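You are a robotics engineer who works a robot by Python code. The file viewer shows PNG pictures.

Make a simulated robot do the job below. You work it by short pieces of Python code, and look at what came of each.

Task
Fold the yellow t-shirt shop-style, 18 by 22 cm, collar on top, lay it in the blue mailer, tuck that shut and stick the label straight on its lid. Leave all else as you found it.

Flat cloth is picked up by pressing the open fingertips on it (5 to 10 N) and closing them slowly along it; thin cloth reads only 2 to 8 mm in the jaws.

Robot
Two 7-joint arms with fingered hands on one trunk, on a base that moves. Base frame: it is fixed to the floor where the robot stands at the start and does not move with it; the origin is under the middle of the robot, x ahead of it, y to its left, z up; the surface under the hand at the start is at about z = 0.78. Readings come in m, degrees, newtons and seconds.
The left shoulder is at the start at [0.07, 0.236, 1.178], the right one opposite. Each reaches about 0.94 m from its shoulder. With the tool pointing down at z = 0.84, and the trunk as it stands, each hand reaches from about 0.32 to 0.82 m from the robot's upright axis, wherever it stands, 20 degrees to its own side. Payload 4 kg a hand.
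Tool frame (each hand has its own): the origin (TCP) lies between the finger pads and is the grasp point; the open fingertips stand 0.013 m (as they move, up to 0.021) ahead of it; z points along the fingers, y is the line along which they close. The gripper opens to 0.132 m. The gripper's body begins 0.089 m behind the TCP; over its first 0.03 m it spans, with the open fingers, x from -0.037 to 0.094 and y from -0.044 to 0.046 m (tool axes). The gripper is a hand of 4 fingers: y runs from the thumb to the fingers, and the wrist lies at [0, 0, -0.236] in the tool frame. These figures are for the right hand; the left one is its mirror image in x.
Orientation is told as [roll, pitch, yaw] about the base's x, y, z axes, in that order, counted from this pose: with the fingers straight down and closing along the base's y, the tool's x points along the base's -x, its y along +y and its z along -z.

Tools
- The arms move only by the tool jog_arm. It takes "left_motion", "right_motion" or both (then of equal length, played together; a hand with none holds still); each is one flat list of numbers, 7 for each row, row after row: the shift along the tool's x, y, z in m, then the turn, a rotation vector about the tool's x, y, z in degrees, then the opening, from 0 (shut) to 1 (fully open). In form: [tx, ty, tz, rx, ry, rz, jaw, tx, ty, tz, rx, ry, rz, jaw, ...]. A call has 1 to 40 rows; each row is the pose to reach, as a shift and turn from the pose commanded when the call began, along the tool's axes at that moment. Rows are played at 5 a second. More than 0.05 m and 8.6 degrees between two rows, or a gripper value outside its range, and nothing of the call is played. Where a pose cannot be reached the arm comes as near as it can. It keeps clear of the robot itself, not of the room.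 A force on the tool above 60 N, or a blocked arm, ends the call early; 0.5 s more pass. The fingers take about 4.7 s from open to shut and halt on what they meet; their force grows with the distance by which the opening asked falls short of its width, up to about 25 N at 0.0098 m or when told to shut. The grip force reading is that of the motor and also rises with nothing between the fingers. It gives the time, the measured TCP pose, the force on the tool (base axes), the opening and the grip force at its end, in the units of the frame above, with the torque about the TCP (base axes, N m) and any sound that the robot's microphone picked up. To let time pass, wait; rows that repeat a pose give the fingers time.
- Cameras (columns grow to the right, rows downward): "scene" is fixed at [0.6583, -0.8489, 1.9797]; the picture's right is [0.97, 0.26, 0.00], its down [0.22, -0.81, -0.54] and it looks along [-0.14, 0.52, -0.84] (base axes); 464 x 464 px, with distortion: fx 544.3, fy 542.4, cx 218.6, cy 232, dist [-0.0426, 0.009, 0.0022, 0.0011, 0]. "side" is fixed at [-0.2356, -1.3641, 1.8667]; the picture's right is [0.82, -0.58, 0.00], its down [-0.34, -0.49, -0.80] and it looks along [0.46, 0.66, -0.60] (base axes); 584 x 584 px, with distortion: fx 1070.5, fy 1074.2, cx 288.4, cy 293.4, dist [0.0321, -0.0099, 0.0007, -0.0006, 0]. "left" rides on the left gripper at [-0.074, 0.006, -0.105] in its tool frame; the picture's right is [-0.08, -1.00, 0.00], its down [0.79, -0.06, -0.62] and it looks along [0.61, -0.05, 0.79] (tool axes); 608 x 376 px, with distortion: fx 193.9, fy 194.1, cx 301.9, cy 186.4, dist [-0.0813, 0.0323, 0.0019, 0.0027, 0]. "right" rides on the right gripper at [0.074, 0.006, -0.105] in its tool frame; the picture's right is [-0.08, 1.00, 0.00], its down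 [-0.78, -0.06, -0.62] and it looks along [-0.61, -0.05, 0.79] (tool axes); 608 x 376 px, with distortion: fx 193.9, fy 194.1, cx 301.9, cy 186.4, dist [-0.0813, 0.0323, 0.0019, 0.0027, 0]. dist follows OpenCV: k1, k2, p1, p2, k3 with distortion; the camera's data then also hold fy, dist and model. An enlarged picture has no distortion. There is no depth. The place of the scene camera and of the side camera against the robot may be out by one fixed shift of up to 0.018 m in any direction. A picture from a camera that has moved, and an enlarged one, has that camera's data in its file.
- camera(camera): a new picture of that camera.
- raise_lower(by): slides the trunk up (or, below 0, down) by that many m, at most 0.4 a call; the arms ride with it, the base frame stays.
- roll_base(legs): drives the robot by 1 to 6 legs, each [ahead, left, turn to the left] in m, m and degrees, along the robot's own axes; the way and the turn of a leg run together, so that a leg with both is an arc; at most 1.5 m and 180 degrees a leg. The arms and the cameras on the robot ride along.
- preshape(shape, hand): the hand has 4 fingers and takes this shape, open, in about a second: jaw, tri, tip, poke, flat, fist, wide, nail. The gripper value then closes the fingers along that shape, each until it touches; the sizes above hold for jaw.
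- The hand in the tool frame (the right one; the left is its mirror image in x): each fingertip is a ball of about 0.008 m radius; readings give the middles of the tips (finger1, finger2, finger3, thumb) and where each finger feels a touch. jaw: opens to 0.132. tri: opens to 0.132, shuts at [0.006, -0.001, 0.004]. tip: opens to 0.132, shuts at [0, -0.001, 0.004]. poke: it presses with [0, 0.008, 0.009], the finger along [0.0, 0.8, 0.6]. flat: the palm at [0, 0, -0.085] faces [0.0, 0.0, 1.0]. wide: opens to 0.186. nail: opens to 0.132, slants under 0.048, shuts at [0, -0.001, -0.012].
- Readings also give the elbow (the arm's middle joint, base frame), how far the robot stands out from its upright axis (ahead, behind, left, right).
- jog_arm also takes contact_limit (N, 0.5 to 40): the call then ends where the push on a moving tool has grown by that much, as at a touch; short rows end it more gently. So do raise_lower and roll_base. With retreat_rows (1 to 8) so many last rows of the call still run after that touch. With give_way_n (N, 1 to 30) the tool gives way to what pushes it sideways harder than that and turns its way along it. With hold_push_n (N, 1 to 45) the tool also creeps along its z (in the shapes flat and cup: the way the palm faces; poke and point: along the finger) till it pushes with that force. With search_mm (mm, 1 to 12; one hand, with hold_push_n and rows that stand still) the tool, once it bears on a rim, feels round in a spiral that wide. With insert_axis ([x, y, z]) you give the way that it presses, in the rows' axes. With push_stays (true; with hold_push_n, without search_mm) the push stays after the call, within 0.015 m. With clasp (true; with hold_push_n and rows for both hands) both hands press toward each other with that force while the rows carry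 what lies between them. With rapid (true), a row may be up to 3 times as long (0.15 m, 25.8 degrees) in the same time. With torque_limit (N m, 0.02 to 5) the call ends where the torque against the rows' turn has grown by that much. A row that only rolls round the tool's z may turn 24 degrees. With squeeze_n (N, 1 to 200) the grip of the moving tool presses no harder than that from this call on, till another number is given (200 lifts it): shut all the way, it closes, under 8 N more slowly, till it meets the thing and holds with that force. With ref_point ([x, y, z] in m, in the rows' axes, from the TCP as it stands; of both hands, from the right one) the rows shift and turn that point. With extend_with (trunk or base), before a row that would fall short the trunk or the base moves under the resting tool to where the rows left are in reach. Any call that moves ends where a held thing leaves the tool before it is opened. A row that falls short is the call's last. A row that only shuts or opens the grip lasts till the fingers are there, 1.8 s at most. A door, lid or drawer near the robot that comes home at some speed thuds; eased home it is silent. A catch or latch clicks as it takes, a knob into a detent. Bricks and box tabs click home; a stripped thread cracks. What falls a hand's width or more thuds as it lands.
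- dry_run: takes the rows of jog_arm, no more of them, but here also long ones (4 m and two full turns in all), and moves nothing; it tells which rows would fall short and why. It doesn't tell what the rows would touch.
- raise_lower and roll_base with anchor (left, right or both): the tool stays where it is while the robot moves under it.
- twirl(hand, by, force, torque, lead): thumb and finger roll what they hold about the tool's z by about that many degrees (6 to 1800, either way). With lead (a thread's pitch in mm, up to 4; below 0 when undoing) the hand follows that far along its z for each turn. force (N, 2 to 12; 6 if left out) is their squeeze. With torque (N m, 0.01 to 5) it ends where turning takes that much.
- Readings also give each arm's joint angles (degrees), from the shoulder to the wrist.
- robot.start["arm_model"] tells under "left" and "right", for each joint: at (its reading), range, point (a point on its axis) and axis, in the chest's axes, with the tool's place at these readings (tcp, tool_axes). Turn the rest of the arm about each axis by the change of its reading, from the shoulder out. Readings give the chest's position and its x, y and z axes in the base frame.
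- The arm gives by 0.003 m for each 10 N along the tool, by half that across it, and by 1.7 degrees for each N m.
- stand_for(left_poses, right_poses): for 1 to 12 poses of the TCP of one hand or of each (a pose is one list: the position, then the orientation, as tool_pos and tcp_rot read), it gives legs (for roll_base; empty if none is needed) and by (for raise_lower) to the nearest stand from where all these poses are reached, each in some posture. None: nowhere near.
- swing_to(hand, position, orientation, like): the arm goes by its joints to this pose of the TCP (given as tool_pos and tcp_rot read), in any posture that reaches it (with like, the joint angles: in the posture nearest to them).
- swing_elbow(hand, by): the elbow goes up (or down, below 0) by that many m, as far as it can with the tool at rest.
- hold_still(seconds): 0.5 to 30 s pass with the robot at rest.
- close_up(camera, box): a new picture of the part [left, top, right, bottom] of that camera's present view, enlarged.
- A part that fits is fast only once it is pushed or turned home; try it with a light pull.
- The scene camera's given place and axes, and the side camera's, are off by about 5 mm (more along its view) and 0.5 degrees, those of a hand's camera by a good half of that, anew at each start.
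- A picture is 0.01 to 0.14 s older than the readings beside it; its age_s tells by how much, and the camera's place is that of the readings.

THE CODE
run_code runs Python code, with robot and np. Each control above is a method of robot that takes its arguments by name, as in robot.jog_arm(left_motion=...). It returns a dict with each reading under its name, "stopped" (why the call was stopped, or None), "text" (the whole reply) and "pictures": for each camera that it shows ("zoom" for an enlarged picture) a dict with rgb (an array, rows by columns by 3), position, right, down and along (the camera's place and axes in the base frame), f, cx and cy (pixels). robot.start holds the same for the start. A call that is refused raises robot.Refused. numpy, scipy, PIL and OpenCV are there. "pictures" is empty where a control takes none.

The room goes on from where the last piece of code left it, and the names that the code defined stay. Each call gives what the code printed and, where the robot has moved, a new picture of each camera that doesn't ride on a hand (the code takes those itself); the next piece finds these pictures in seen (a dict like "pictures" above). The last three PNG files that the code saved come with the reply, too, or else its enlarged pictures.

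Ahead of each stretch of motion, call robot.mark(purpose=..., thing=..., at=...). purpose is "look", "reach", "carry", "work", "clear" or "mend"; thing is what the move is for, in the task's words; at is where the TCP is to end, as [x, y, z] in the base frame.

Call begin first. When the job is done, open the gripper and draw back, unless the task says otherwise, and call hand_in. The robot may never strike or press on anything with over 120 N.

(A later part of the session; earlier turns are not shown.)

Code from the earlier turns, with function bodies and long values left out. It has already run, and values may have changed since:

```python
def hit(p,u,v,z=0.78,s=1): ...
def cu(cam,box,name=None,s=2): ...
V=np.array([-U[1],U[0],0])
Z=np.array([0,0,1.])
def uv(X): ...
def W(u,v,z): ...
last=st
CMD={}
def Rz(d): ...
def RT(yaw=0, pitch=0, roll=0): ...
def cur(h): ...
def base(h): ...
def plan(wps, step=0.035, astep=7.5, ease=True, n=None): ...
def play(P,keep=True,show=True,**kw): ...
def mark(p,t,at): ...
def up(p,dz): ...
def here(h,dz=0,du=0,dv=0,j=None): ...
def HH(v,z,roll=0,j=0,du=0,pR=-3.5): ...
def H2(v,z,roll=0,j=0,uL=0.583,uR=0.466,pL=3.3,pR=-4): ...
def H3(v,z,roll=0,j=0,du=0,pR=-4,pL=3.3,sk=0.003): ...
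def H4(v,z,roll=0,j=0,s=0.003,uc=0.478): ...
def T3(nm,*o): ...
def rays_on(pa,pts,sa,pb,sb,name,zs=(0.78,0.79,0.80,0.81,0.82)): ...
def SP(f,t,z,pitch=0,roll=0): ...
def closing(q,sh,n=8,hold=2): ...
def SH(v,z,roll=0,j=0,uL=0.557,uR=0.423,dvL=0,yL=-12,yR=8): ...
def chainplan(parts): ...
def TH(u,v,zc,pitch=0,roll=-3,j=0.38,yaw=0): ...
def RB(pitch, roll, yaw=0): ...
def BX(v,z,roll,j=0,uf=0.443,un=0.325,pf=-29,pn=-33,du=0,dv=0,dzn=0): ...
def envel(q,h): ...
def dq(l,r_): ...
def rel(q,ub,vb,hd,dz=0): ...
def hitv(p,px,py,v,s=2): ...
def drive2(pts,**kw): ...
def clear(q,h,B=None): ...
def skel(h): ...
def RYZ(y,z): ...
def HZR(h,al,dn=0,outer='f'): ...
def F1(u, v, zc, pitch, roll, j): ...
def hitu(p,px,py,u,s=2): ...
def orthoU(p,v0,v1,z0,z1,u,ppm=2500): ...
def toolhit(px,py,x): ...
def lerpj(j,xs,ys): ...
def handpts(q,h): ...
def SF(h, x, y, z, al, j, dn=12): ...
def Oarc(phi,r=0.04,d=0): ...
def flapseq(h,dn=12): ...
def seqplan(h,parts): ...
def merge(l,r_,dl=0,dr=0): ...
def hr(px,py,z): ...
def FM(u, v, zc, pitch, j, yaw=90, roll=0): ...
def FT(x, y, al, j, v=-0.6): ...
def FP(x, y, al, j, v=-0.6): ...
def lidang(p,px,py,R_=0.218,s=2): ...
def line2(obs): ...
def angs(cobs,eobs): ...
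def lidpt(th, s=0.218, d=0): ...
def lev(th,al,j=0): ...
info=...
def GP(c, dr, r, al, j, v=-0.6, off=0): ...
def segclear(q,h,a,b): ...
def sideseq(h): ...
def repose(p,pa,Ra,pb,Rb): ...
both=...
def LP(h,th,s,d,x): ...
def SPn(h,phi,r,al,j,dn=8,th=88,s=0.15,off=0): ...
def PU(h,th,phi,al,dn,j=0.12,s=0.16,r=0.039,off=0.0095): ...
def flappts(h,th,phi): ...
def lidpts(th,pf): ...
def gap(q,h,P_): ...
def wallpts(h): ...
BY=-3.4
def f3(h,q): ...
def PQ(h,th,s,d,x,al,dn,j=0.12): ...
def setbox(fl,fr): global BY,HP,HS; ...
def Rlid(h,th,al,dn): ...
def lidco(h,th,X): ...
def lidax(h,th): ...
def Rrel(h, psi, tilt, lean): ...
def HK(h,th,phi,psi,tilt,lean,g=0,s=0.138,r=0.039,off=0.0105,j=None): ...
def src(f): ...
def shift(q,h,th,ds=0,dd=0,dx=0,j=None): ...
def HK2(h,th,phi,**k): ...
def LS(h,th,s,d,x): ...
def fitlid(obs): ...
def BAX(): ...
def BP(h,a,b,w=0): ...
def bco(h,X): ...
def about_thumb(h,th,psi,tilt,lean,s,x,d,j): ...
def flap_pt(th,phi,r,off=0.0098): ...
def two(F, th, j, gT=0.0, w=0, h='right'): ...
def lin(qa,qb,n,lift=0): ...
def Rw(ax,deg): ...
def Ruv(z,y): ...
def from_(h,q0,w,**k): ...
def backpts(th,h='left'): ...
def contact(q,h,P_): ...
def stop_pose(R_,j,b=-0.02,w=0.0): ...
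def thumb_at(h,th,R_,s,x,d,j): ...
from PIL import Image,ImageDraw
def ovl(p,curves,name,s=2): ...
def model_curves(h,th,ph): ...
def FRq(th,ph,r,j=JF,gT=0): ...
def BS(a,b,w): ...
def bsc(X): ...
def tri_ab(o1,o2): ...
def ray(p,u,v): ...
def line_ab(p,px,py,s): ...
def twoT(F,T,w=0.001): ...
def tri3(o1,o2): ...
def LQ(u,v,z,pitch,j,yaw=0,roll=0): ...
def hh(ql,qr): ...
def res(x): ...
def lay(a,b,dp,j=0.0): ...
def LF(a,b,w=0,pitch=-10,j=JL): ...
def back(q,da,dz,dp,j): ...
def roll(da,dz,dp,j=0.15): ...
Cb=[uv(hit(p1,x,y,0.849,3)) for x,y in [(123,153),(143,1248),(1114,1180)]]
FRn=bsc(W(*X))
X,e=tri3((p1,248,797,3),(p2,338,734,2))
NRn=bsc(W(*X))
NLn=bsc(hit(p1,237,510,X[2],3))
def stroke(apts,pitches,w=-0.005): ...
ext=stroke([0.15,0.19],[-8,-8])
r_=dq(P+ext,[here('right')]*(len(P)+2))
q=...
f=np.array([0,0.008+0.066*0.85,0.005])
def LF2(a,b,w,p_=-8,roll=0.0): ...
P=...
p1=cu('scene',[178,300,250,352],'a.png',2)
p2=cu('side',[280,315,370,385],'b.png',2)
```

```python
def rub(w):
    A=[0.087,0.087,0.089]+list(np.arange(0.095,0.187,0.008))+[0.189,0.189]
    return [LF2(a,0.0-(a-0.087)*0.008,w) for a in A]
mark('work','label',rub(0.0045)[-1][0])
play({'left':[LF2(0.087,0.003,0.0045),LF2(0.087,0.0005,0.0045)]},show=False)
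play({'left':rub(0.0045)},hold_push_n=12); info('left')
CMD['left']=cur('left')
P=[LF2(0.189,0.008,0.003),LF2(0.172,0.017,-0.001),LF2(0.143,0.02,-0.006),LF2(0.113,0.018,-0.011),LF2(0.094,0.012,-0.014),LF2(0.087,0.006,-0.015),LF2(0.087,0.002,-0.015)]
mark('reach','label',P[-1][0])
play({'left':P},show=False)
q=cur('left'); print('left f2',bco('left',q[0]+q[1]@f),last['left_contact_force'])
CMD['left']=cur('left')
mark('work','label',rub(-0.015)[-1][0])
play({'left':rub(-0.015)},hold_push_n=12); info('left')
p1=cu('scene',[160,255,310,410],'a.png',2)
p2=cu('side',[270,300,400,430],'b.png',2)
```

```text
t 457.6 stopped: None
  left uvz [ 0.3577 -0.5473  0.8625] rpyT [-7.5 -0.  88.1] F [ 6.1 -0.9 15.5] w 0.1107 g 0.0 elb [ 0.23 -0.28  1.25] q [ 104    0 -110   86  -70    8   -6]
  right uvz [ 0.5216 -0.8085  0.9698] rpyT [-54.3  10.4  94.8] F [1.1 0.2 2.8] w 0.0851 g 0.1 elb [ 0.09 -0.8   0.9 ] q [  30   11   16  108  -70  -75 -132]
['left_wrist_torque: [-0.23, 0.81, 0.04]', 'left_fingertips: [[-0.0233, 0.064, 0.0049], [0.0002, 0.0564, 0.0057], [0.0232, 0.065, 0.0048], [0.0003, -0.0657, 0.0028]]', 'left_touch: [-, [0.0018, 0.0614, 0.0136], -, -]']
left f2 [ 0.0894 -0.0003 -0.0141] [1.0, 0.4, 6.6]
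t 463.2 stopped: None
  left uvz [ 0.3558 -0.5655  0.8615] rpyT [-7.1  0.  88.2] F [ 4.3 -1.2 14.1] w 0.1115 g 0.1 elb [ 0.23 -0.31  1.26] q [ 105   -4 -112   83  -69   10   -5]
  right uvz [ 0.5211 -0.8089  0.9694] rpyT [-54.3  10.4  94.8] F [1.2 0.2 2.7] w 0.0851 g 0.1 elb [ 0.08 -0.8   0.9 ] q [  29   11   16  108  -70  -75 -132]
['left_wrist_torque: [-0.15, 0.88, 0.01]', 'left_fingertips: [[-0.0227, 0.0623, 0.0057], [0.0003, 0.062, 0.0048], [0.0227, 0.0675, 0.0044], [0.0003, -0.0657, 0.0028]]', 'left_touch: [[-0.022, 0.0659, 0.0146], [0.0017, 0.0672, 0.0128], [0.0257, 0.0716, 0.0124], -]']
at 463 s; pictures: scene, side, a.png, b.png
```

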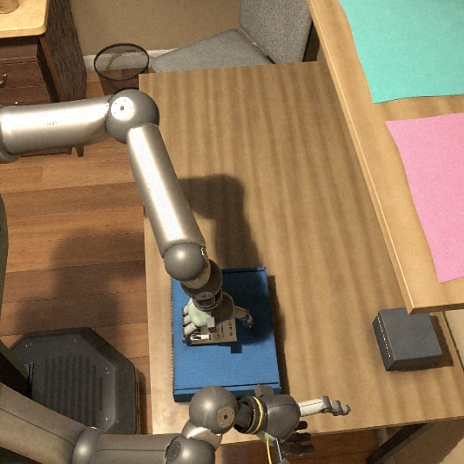

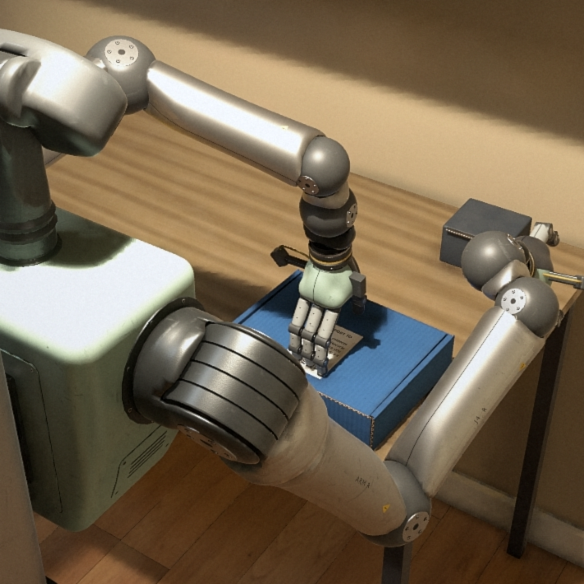

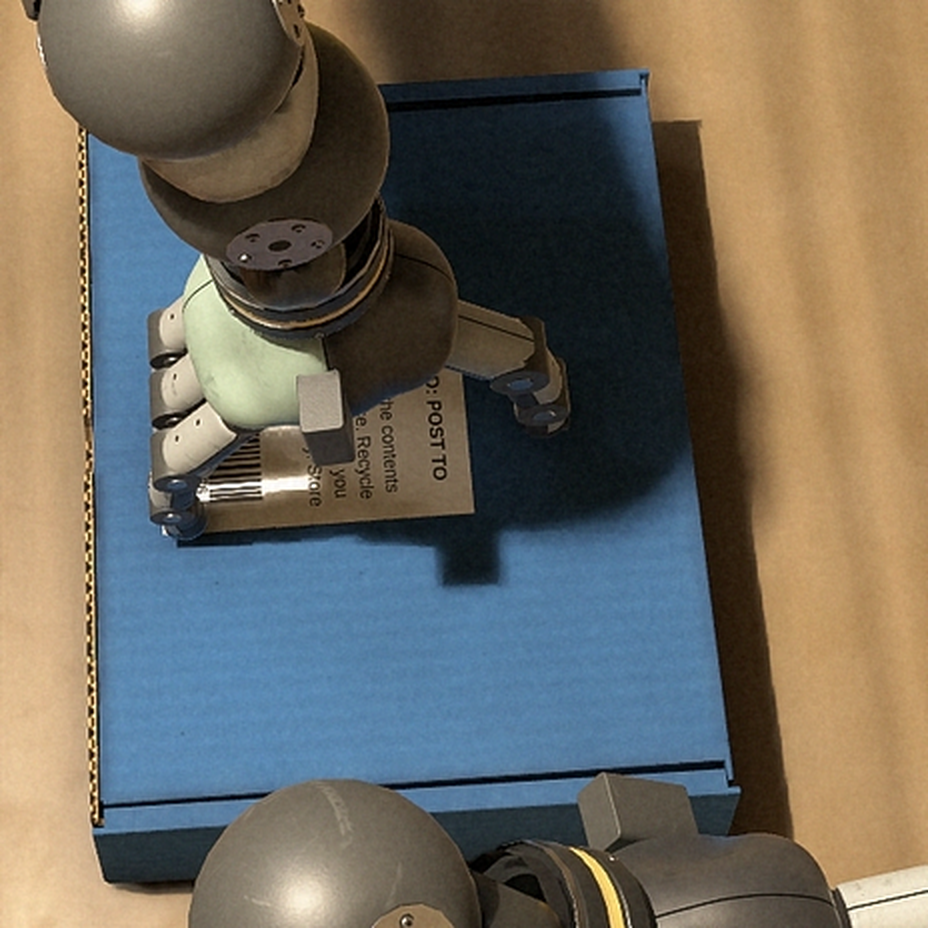

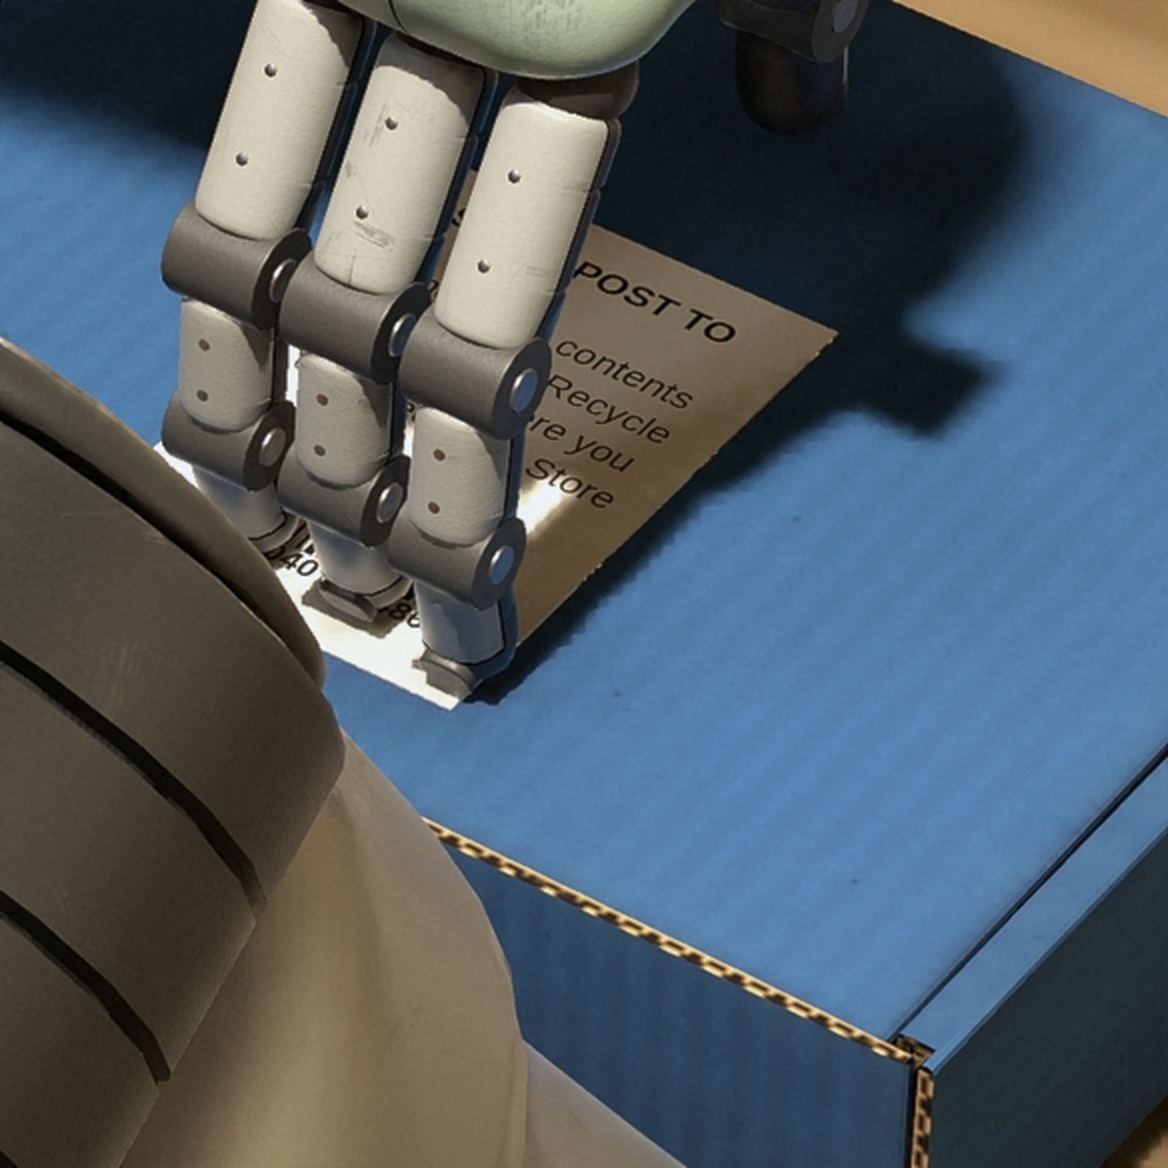

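```python
CMD['left']=cur('left'); qL=here('left',j=0.85); qR=here('right')
P=plan({'left':[(qL[0]+Z*0.04+V*0.004,qL[1],0.9),(W(0.38,-0.42,0.98),Rz(-12)@qL[1],1.0),(W(0.40,-0.24,1.0),Rz(-25)@qL[1],1.0)],
        'right':[(qR[0]+Z*0.008-V*0.015,qR[1],0.72),(qR[0]+Z*0.03-V*0.06,qR[1],0.88),(qR[0]+Z*0.05-V*0.11,qR[1],1.0)]})
r_=dq(P['left'],P['right']); print(len(P['left']),r_)
if r_=='ok':
    mark('clear','blue mailer',P['left'][-1][0])
    play(P)
    p1=cu('scene',[155,255,305,410],'a.png',3)
    p2=cu('side',[220,250,480,460],'b.png',2)
    both()
```

```text
14 ok
t 467.0 stopped: None
  left uvz [ 0.3963 -0.2394  0.9952] rpyT [-8.3 -0.8 63.1] F [ 0.4 -0.6 -0.3] w 0.1304 g 0.1 elb [ 0.12 -0.05  1.34] q [ 127   40 -122  100  -71   21  -60]
  right uvz [ 0.5212 -0.9185  1.0196] rpyT [-54.3  10.4  95.2] F [1.1 0.1 2.8] w 0.132 g 0.0 elb [ 0.18 -0.71  0.98] q [  52   -7   56  100  -77  -93 -171]
at 467 s; pictures: scene, side, a.png, b.png, h.png
```

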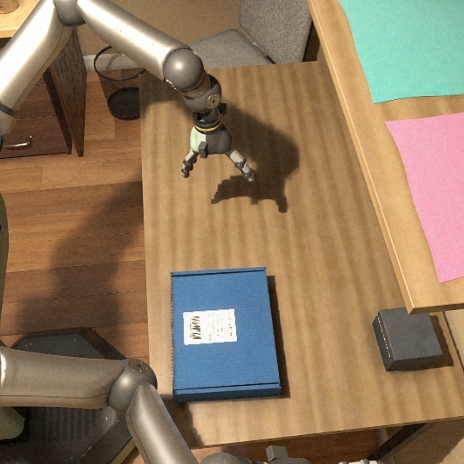

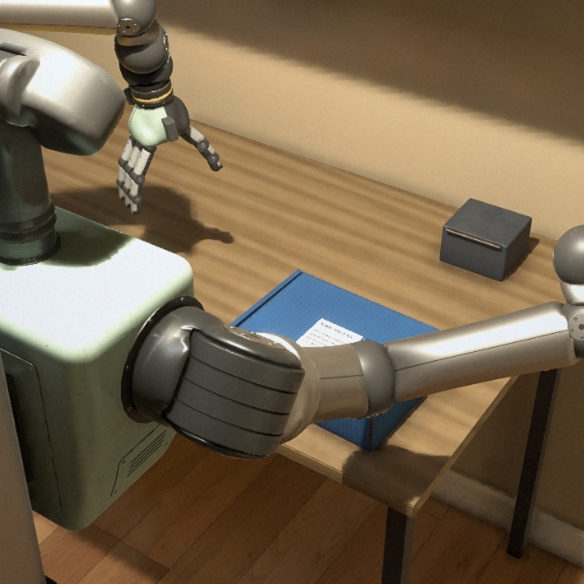

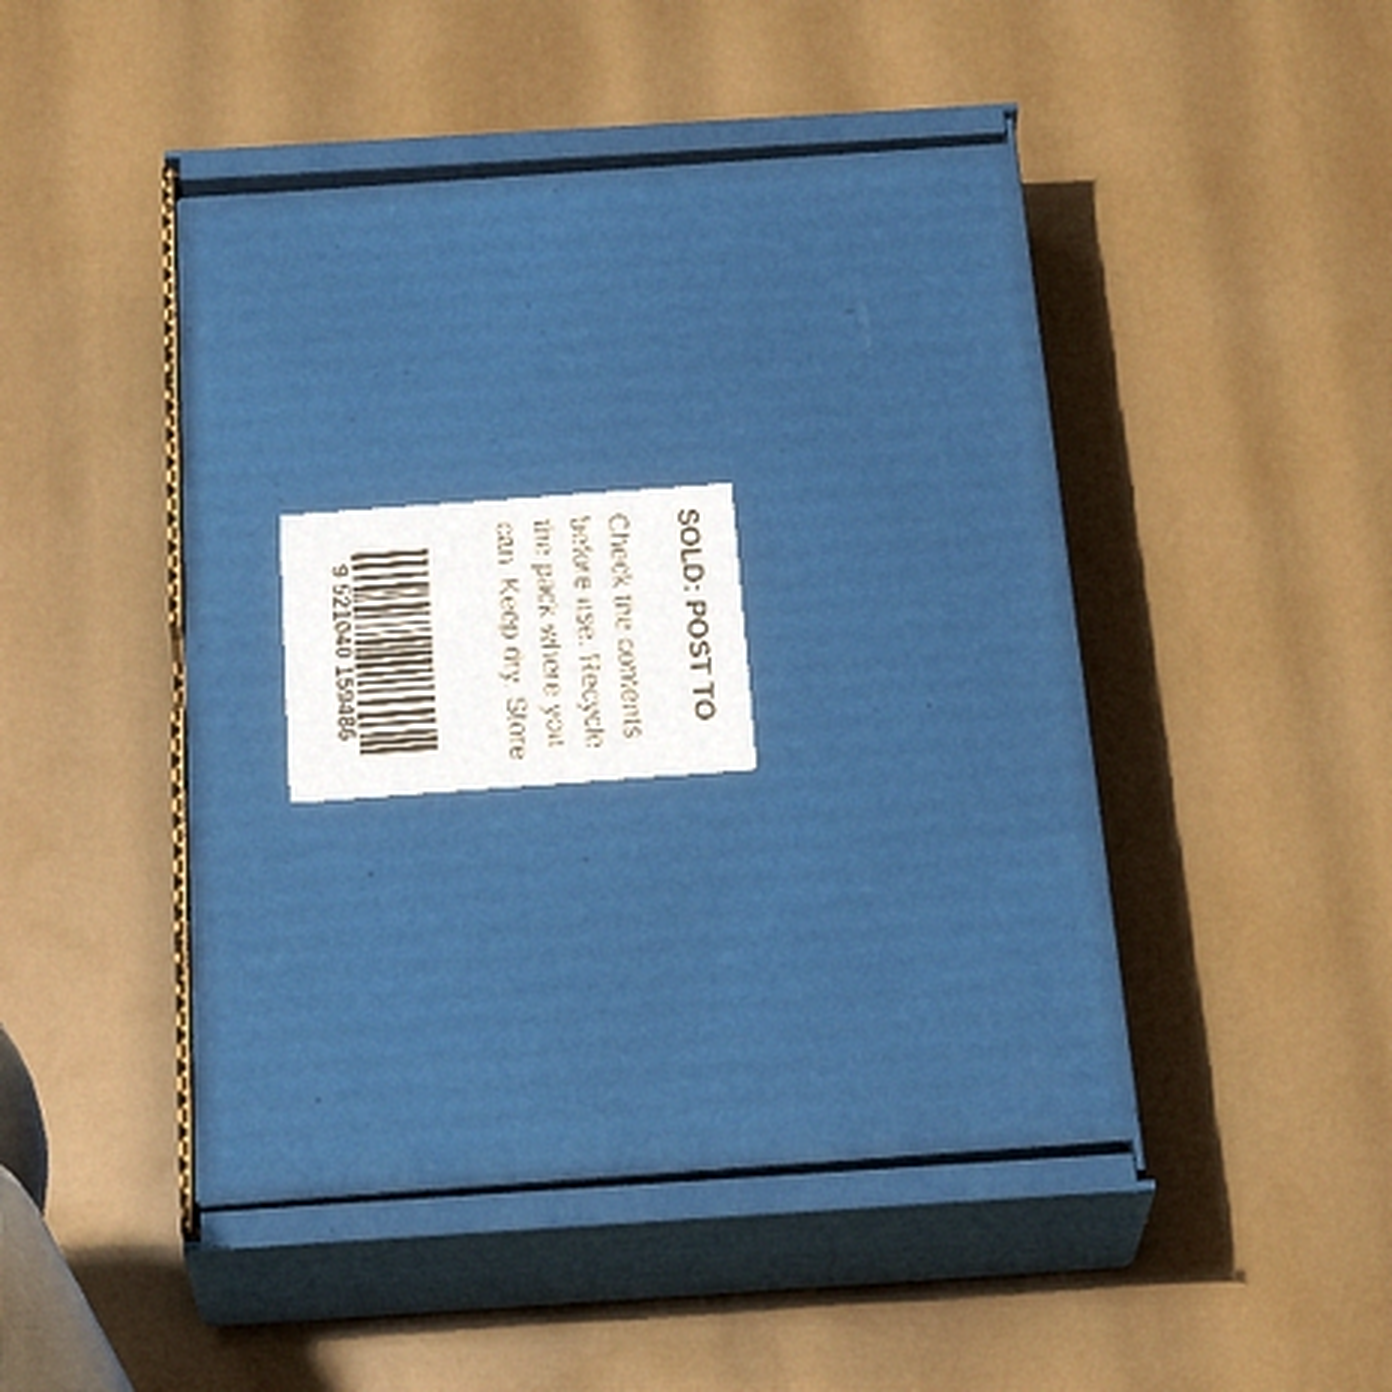

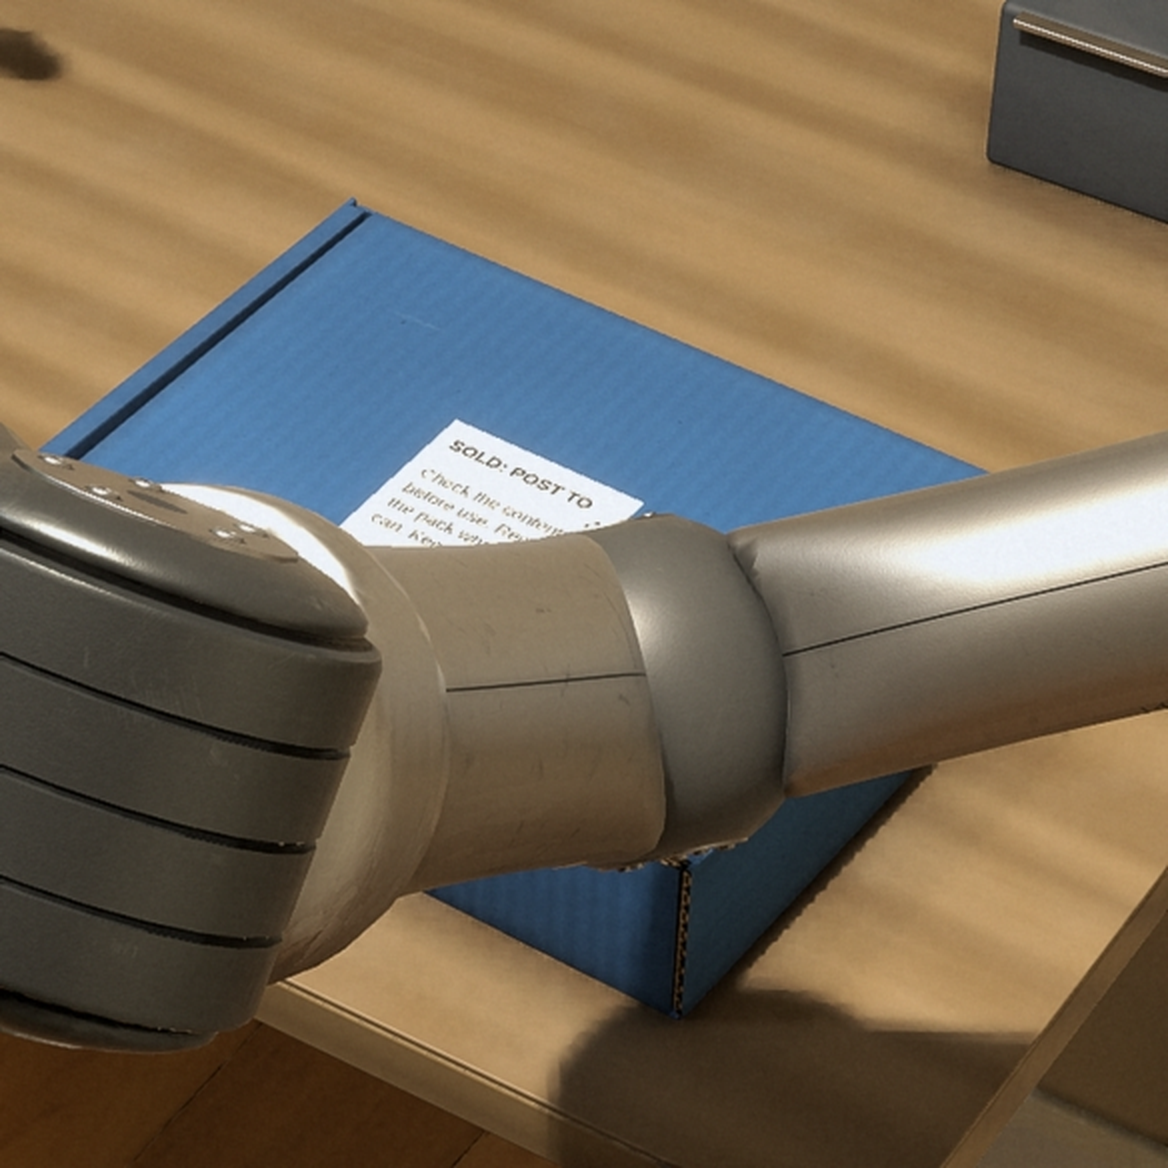

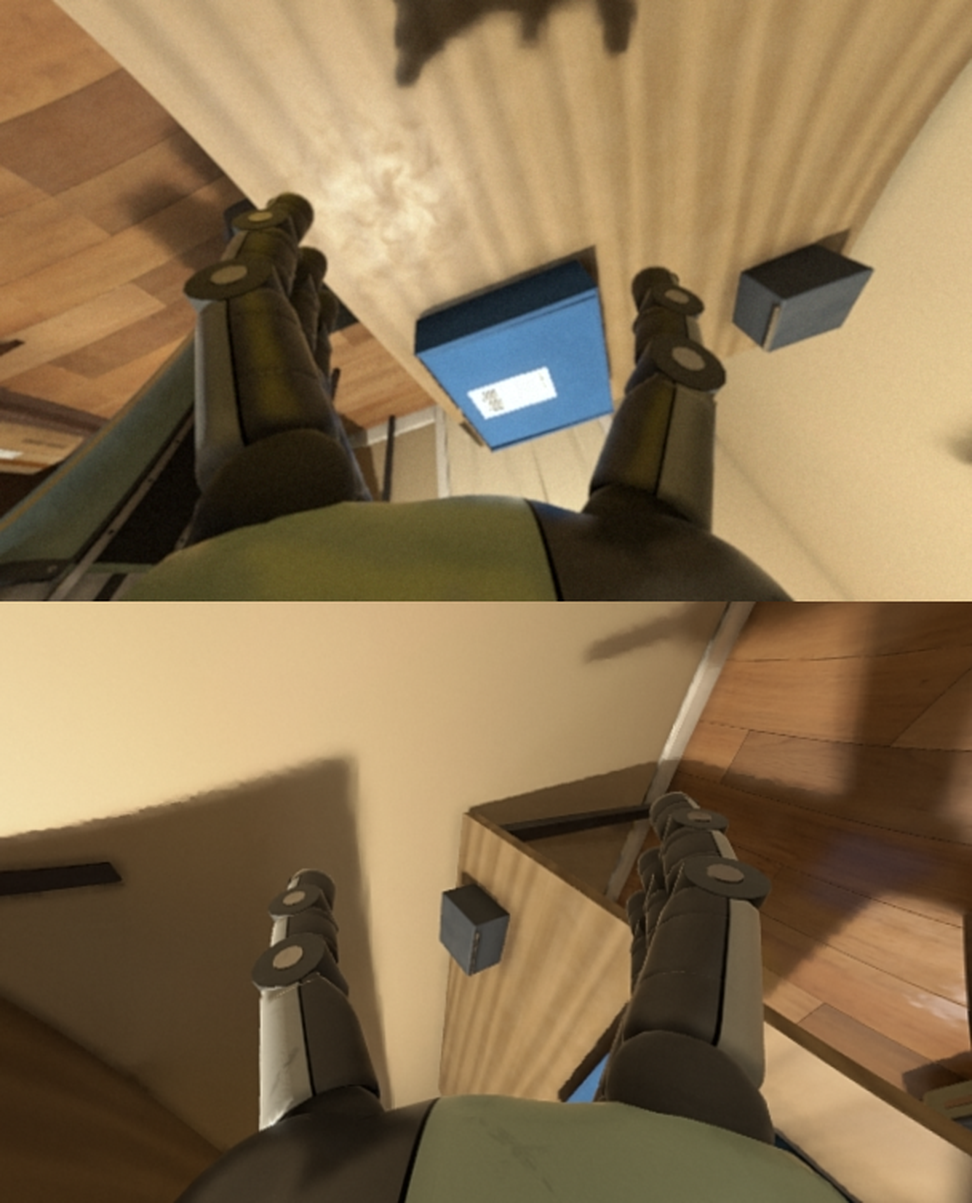

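```python
r=robot.hold_still(seconds=4); print(r['stopped'],[l for l in r['text'].split('\n') if 'force' in l or 'sound' in l or 'touch' in l])
p1b=cu('scene',[155,255,305,410],None,3)
d=np.abs(p1b['rgb'].astype(int)-p1['rgb'].astype(int)).mean(2); print('change px>40:',(d>40).sum())
Cb=np.array([uv(hit(p1b,x,y,0.849,3)) for x,y in [(166,153),(184,1248),(1155,1180),(1017,103)]])
Lc=np.array([uv(hit(p1b,x,y,0.8478,3)) for x,y in [(279,516),(290,802),(757,769),(732,483)]])
ang=lambda C:np.mean([np.degrees(np.arctan2(*(C[2]-C[1])[[1,0]])),np.degrees(np.arctan2(*(C[3]-C[0])[[1,0]])),np.degrees(np.arctan2(-(C[0]-C[1])[0],(C[0]-C[1])[1])),np.degrees(np.arctan2(-(C[3]-C[2])[0],(C[3]-C[2])[1]))])
print('box centre',Cb.mean(0),'yaw',ang(Cb),'shift',np.linalg.norm(Cb.mean(0)[:2]-[0.381,-0.574]))
print('label centre',Lc.mean(0),'yaw',ang(Lc),'size',np.linalg.norm(Lc[0]-Lc[1]),np.linalg.norm(Lc[2]-Lc[1]))
S0=robot.start['pictures']; now={c:robot.camera(camera=c)['pictures'][c] for c in ('scene','side')}
Image.fromarray(np.concatenate([S0['scene']['rgb'],now['scene']['rgb']],1)).resize((1856,928),Image.LANCZOS).save('a.png')
Image.fromarray(np.concatenate([S0['side']['rgb'],now['side']['rgb']],1)).resize((1752,876),Image.LANCZOS).save('b.png')
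```

```text
None ['left_contact_force: [0.5, -0.4, -0.3]', 'left_mean force: [0.53, -0.34, -0.24]', 'left_gripper_force: 0.0', 'right_contact_force: [1.0, 0.4, 2.9]', 'right_mean force: [0.98, 0.45, 2.82]', 'right_gripper_force: 0.1']
change px>40: 1
box centre [ 0.3715 -0.5493  0.849 ] yaw -2.1714487206487902 shift 0.026466036619484122
label centre [ 0.3433 -0.5468  0.8478] yaw -1.8215887126587385 size 0.07518531898597447 0.11355313053930774
at 471 s; pictures: scene, side, a.png, b.png
```

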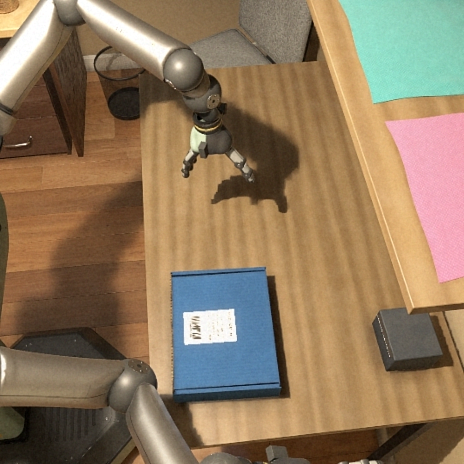

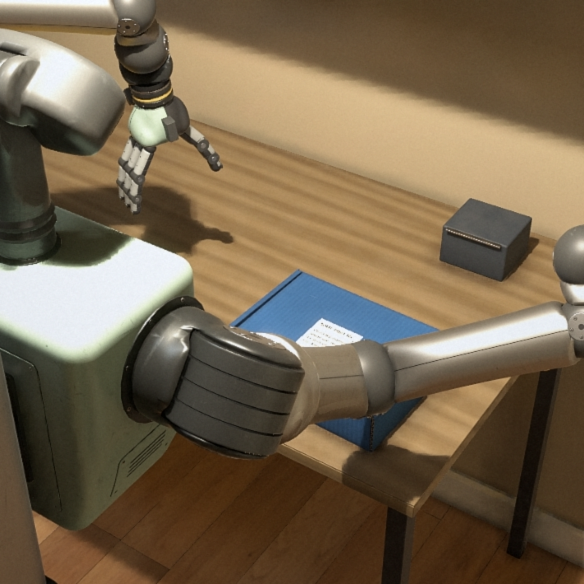

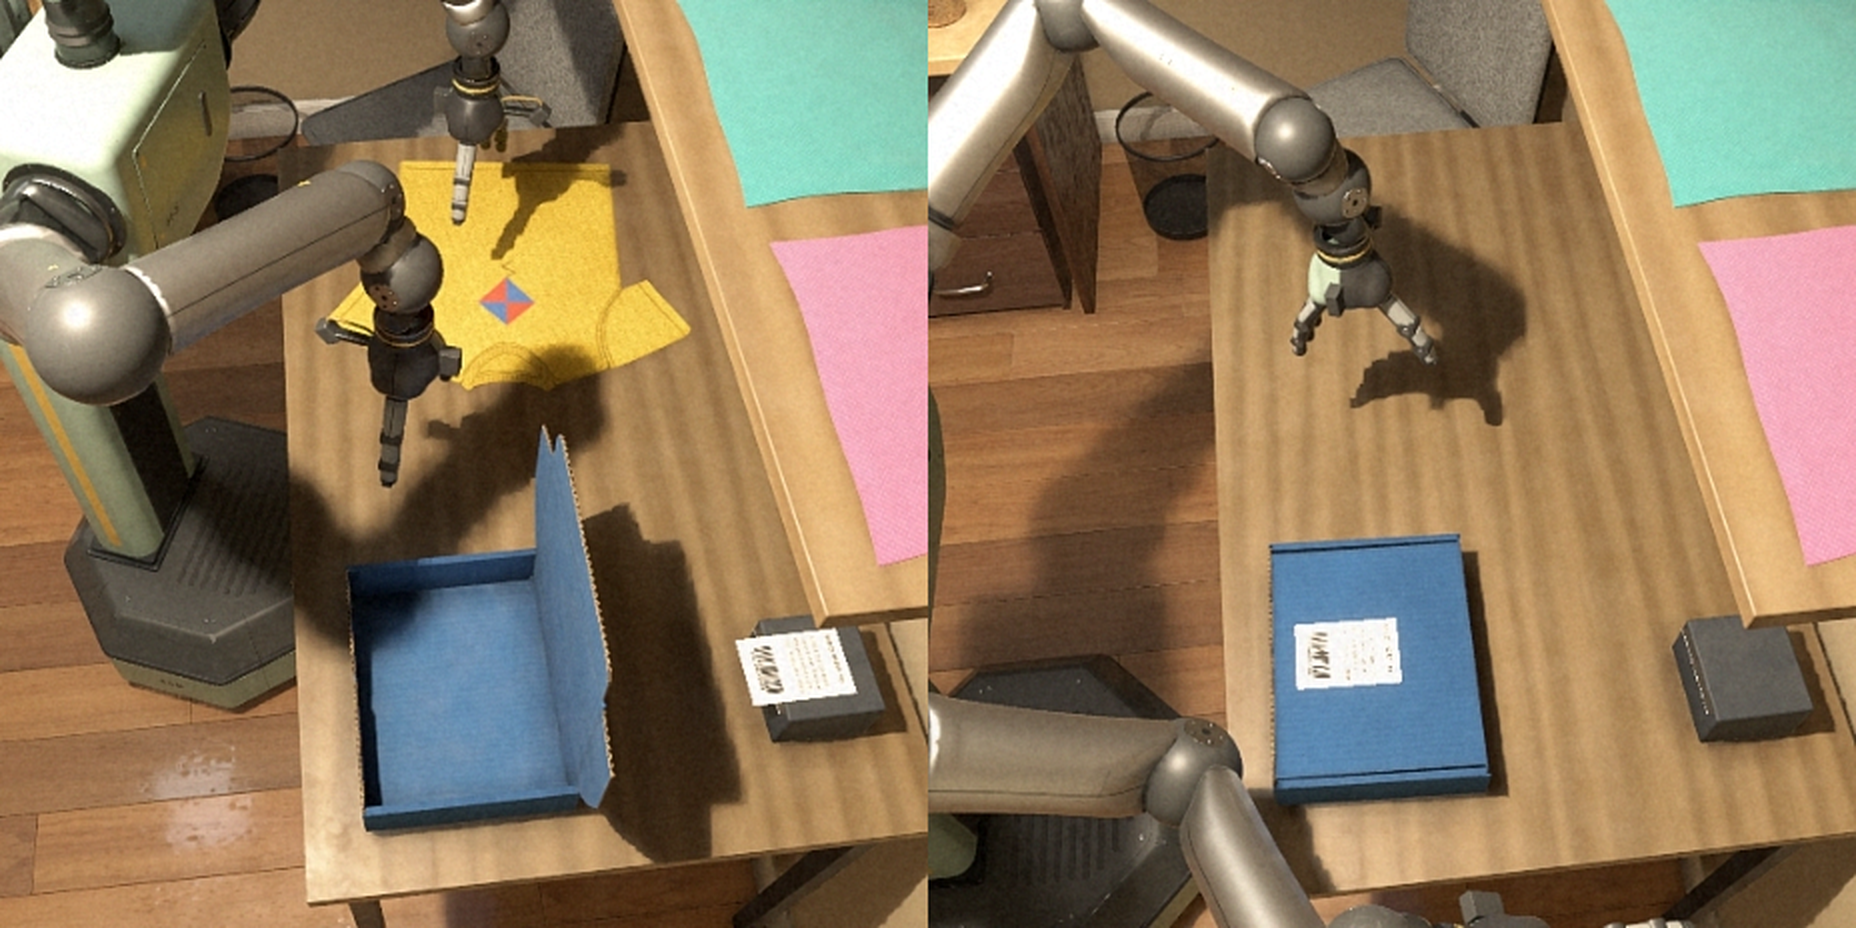

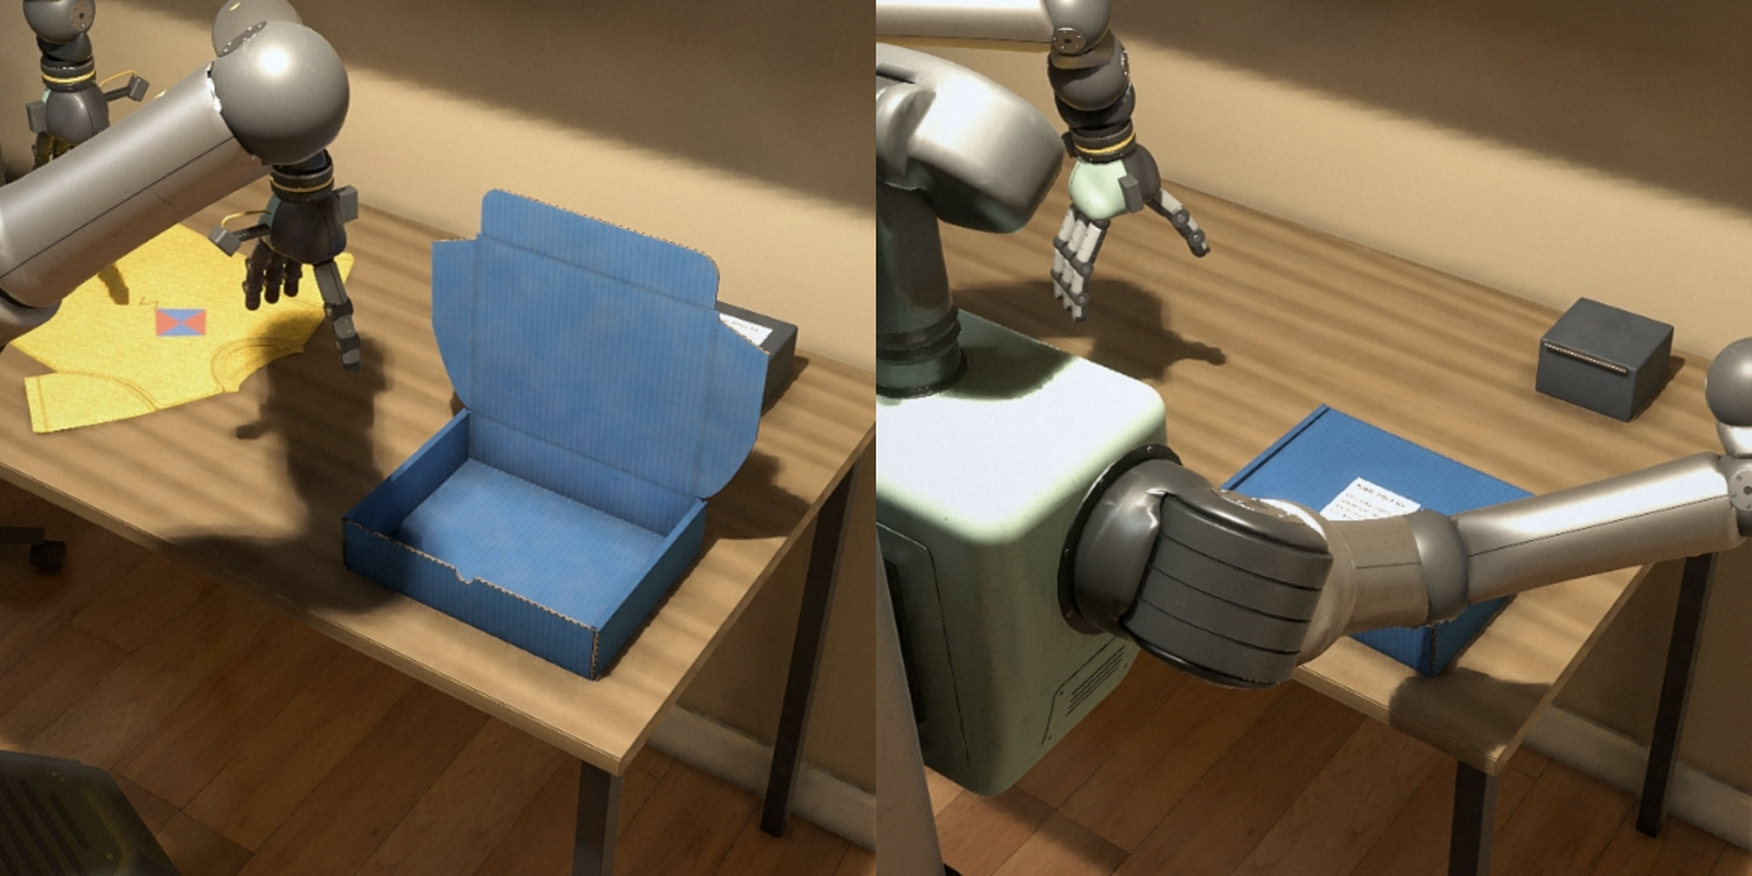

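Request:
hand_in()

```text
Handed in.
```

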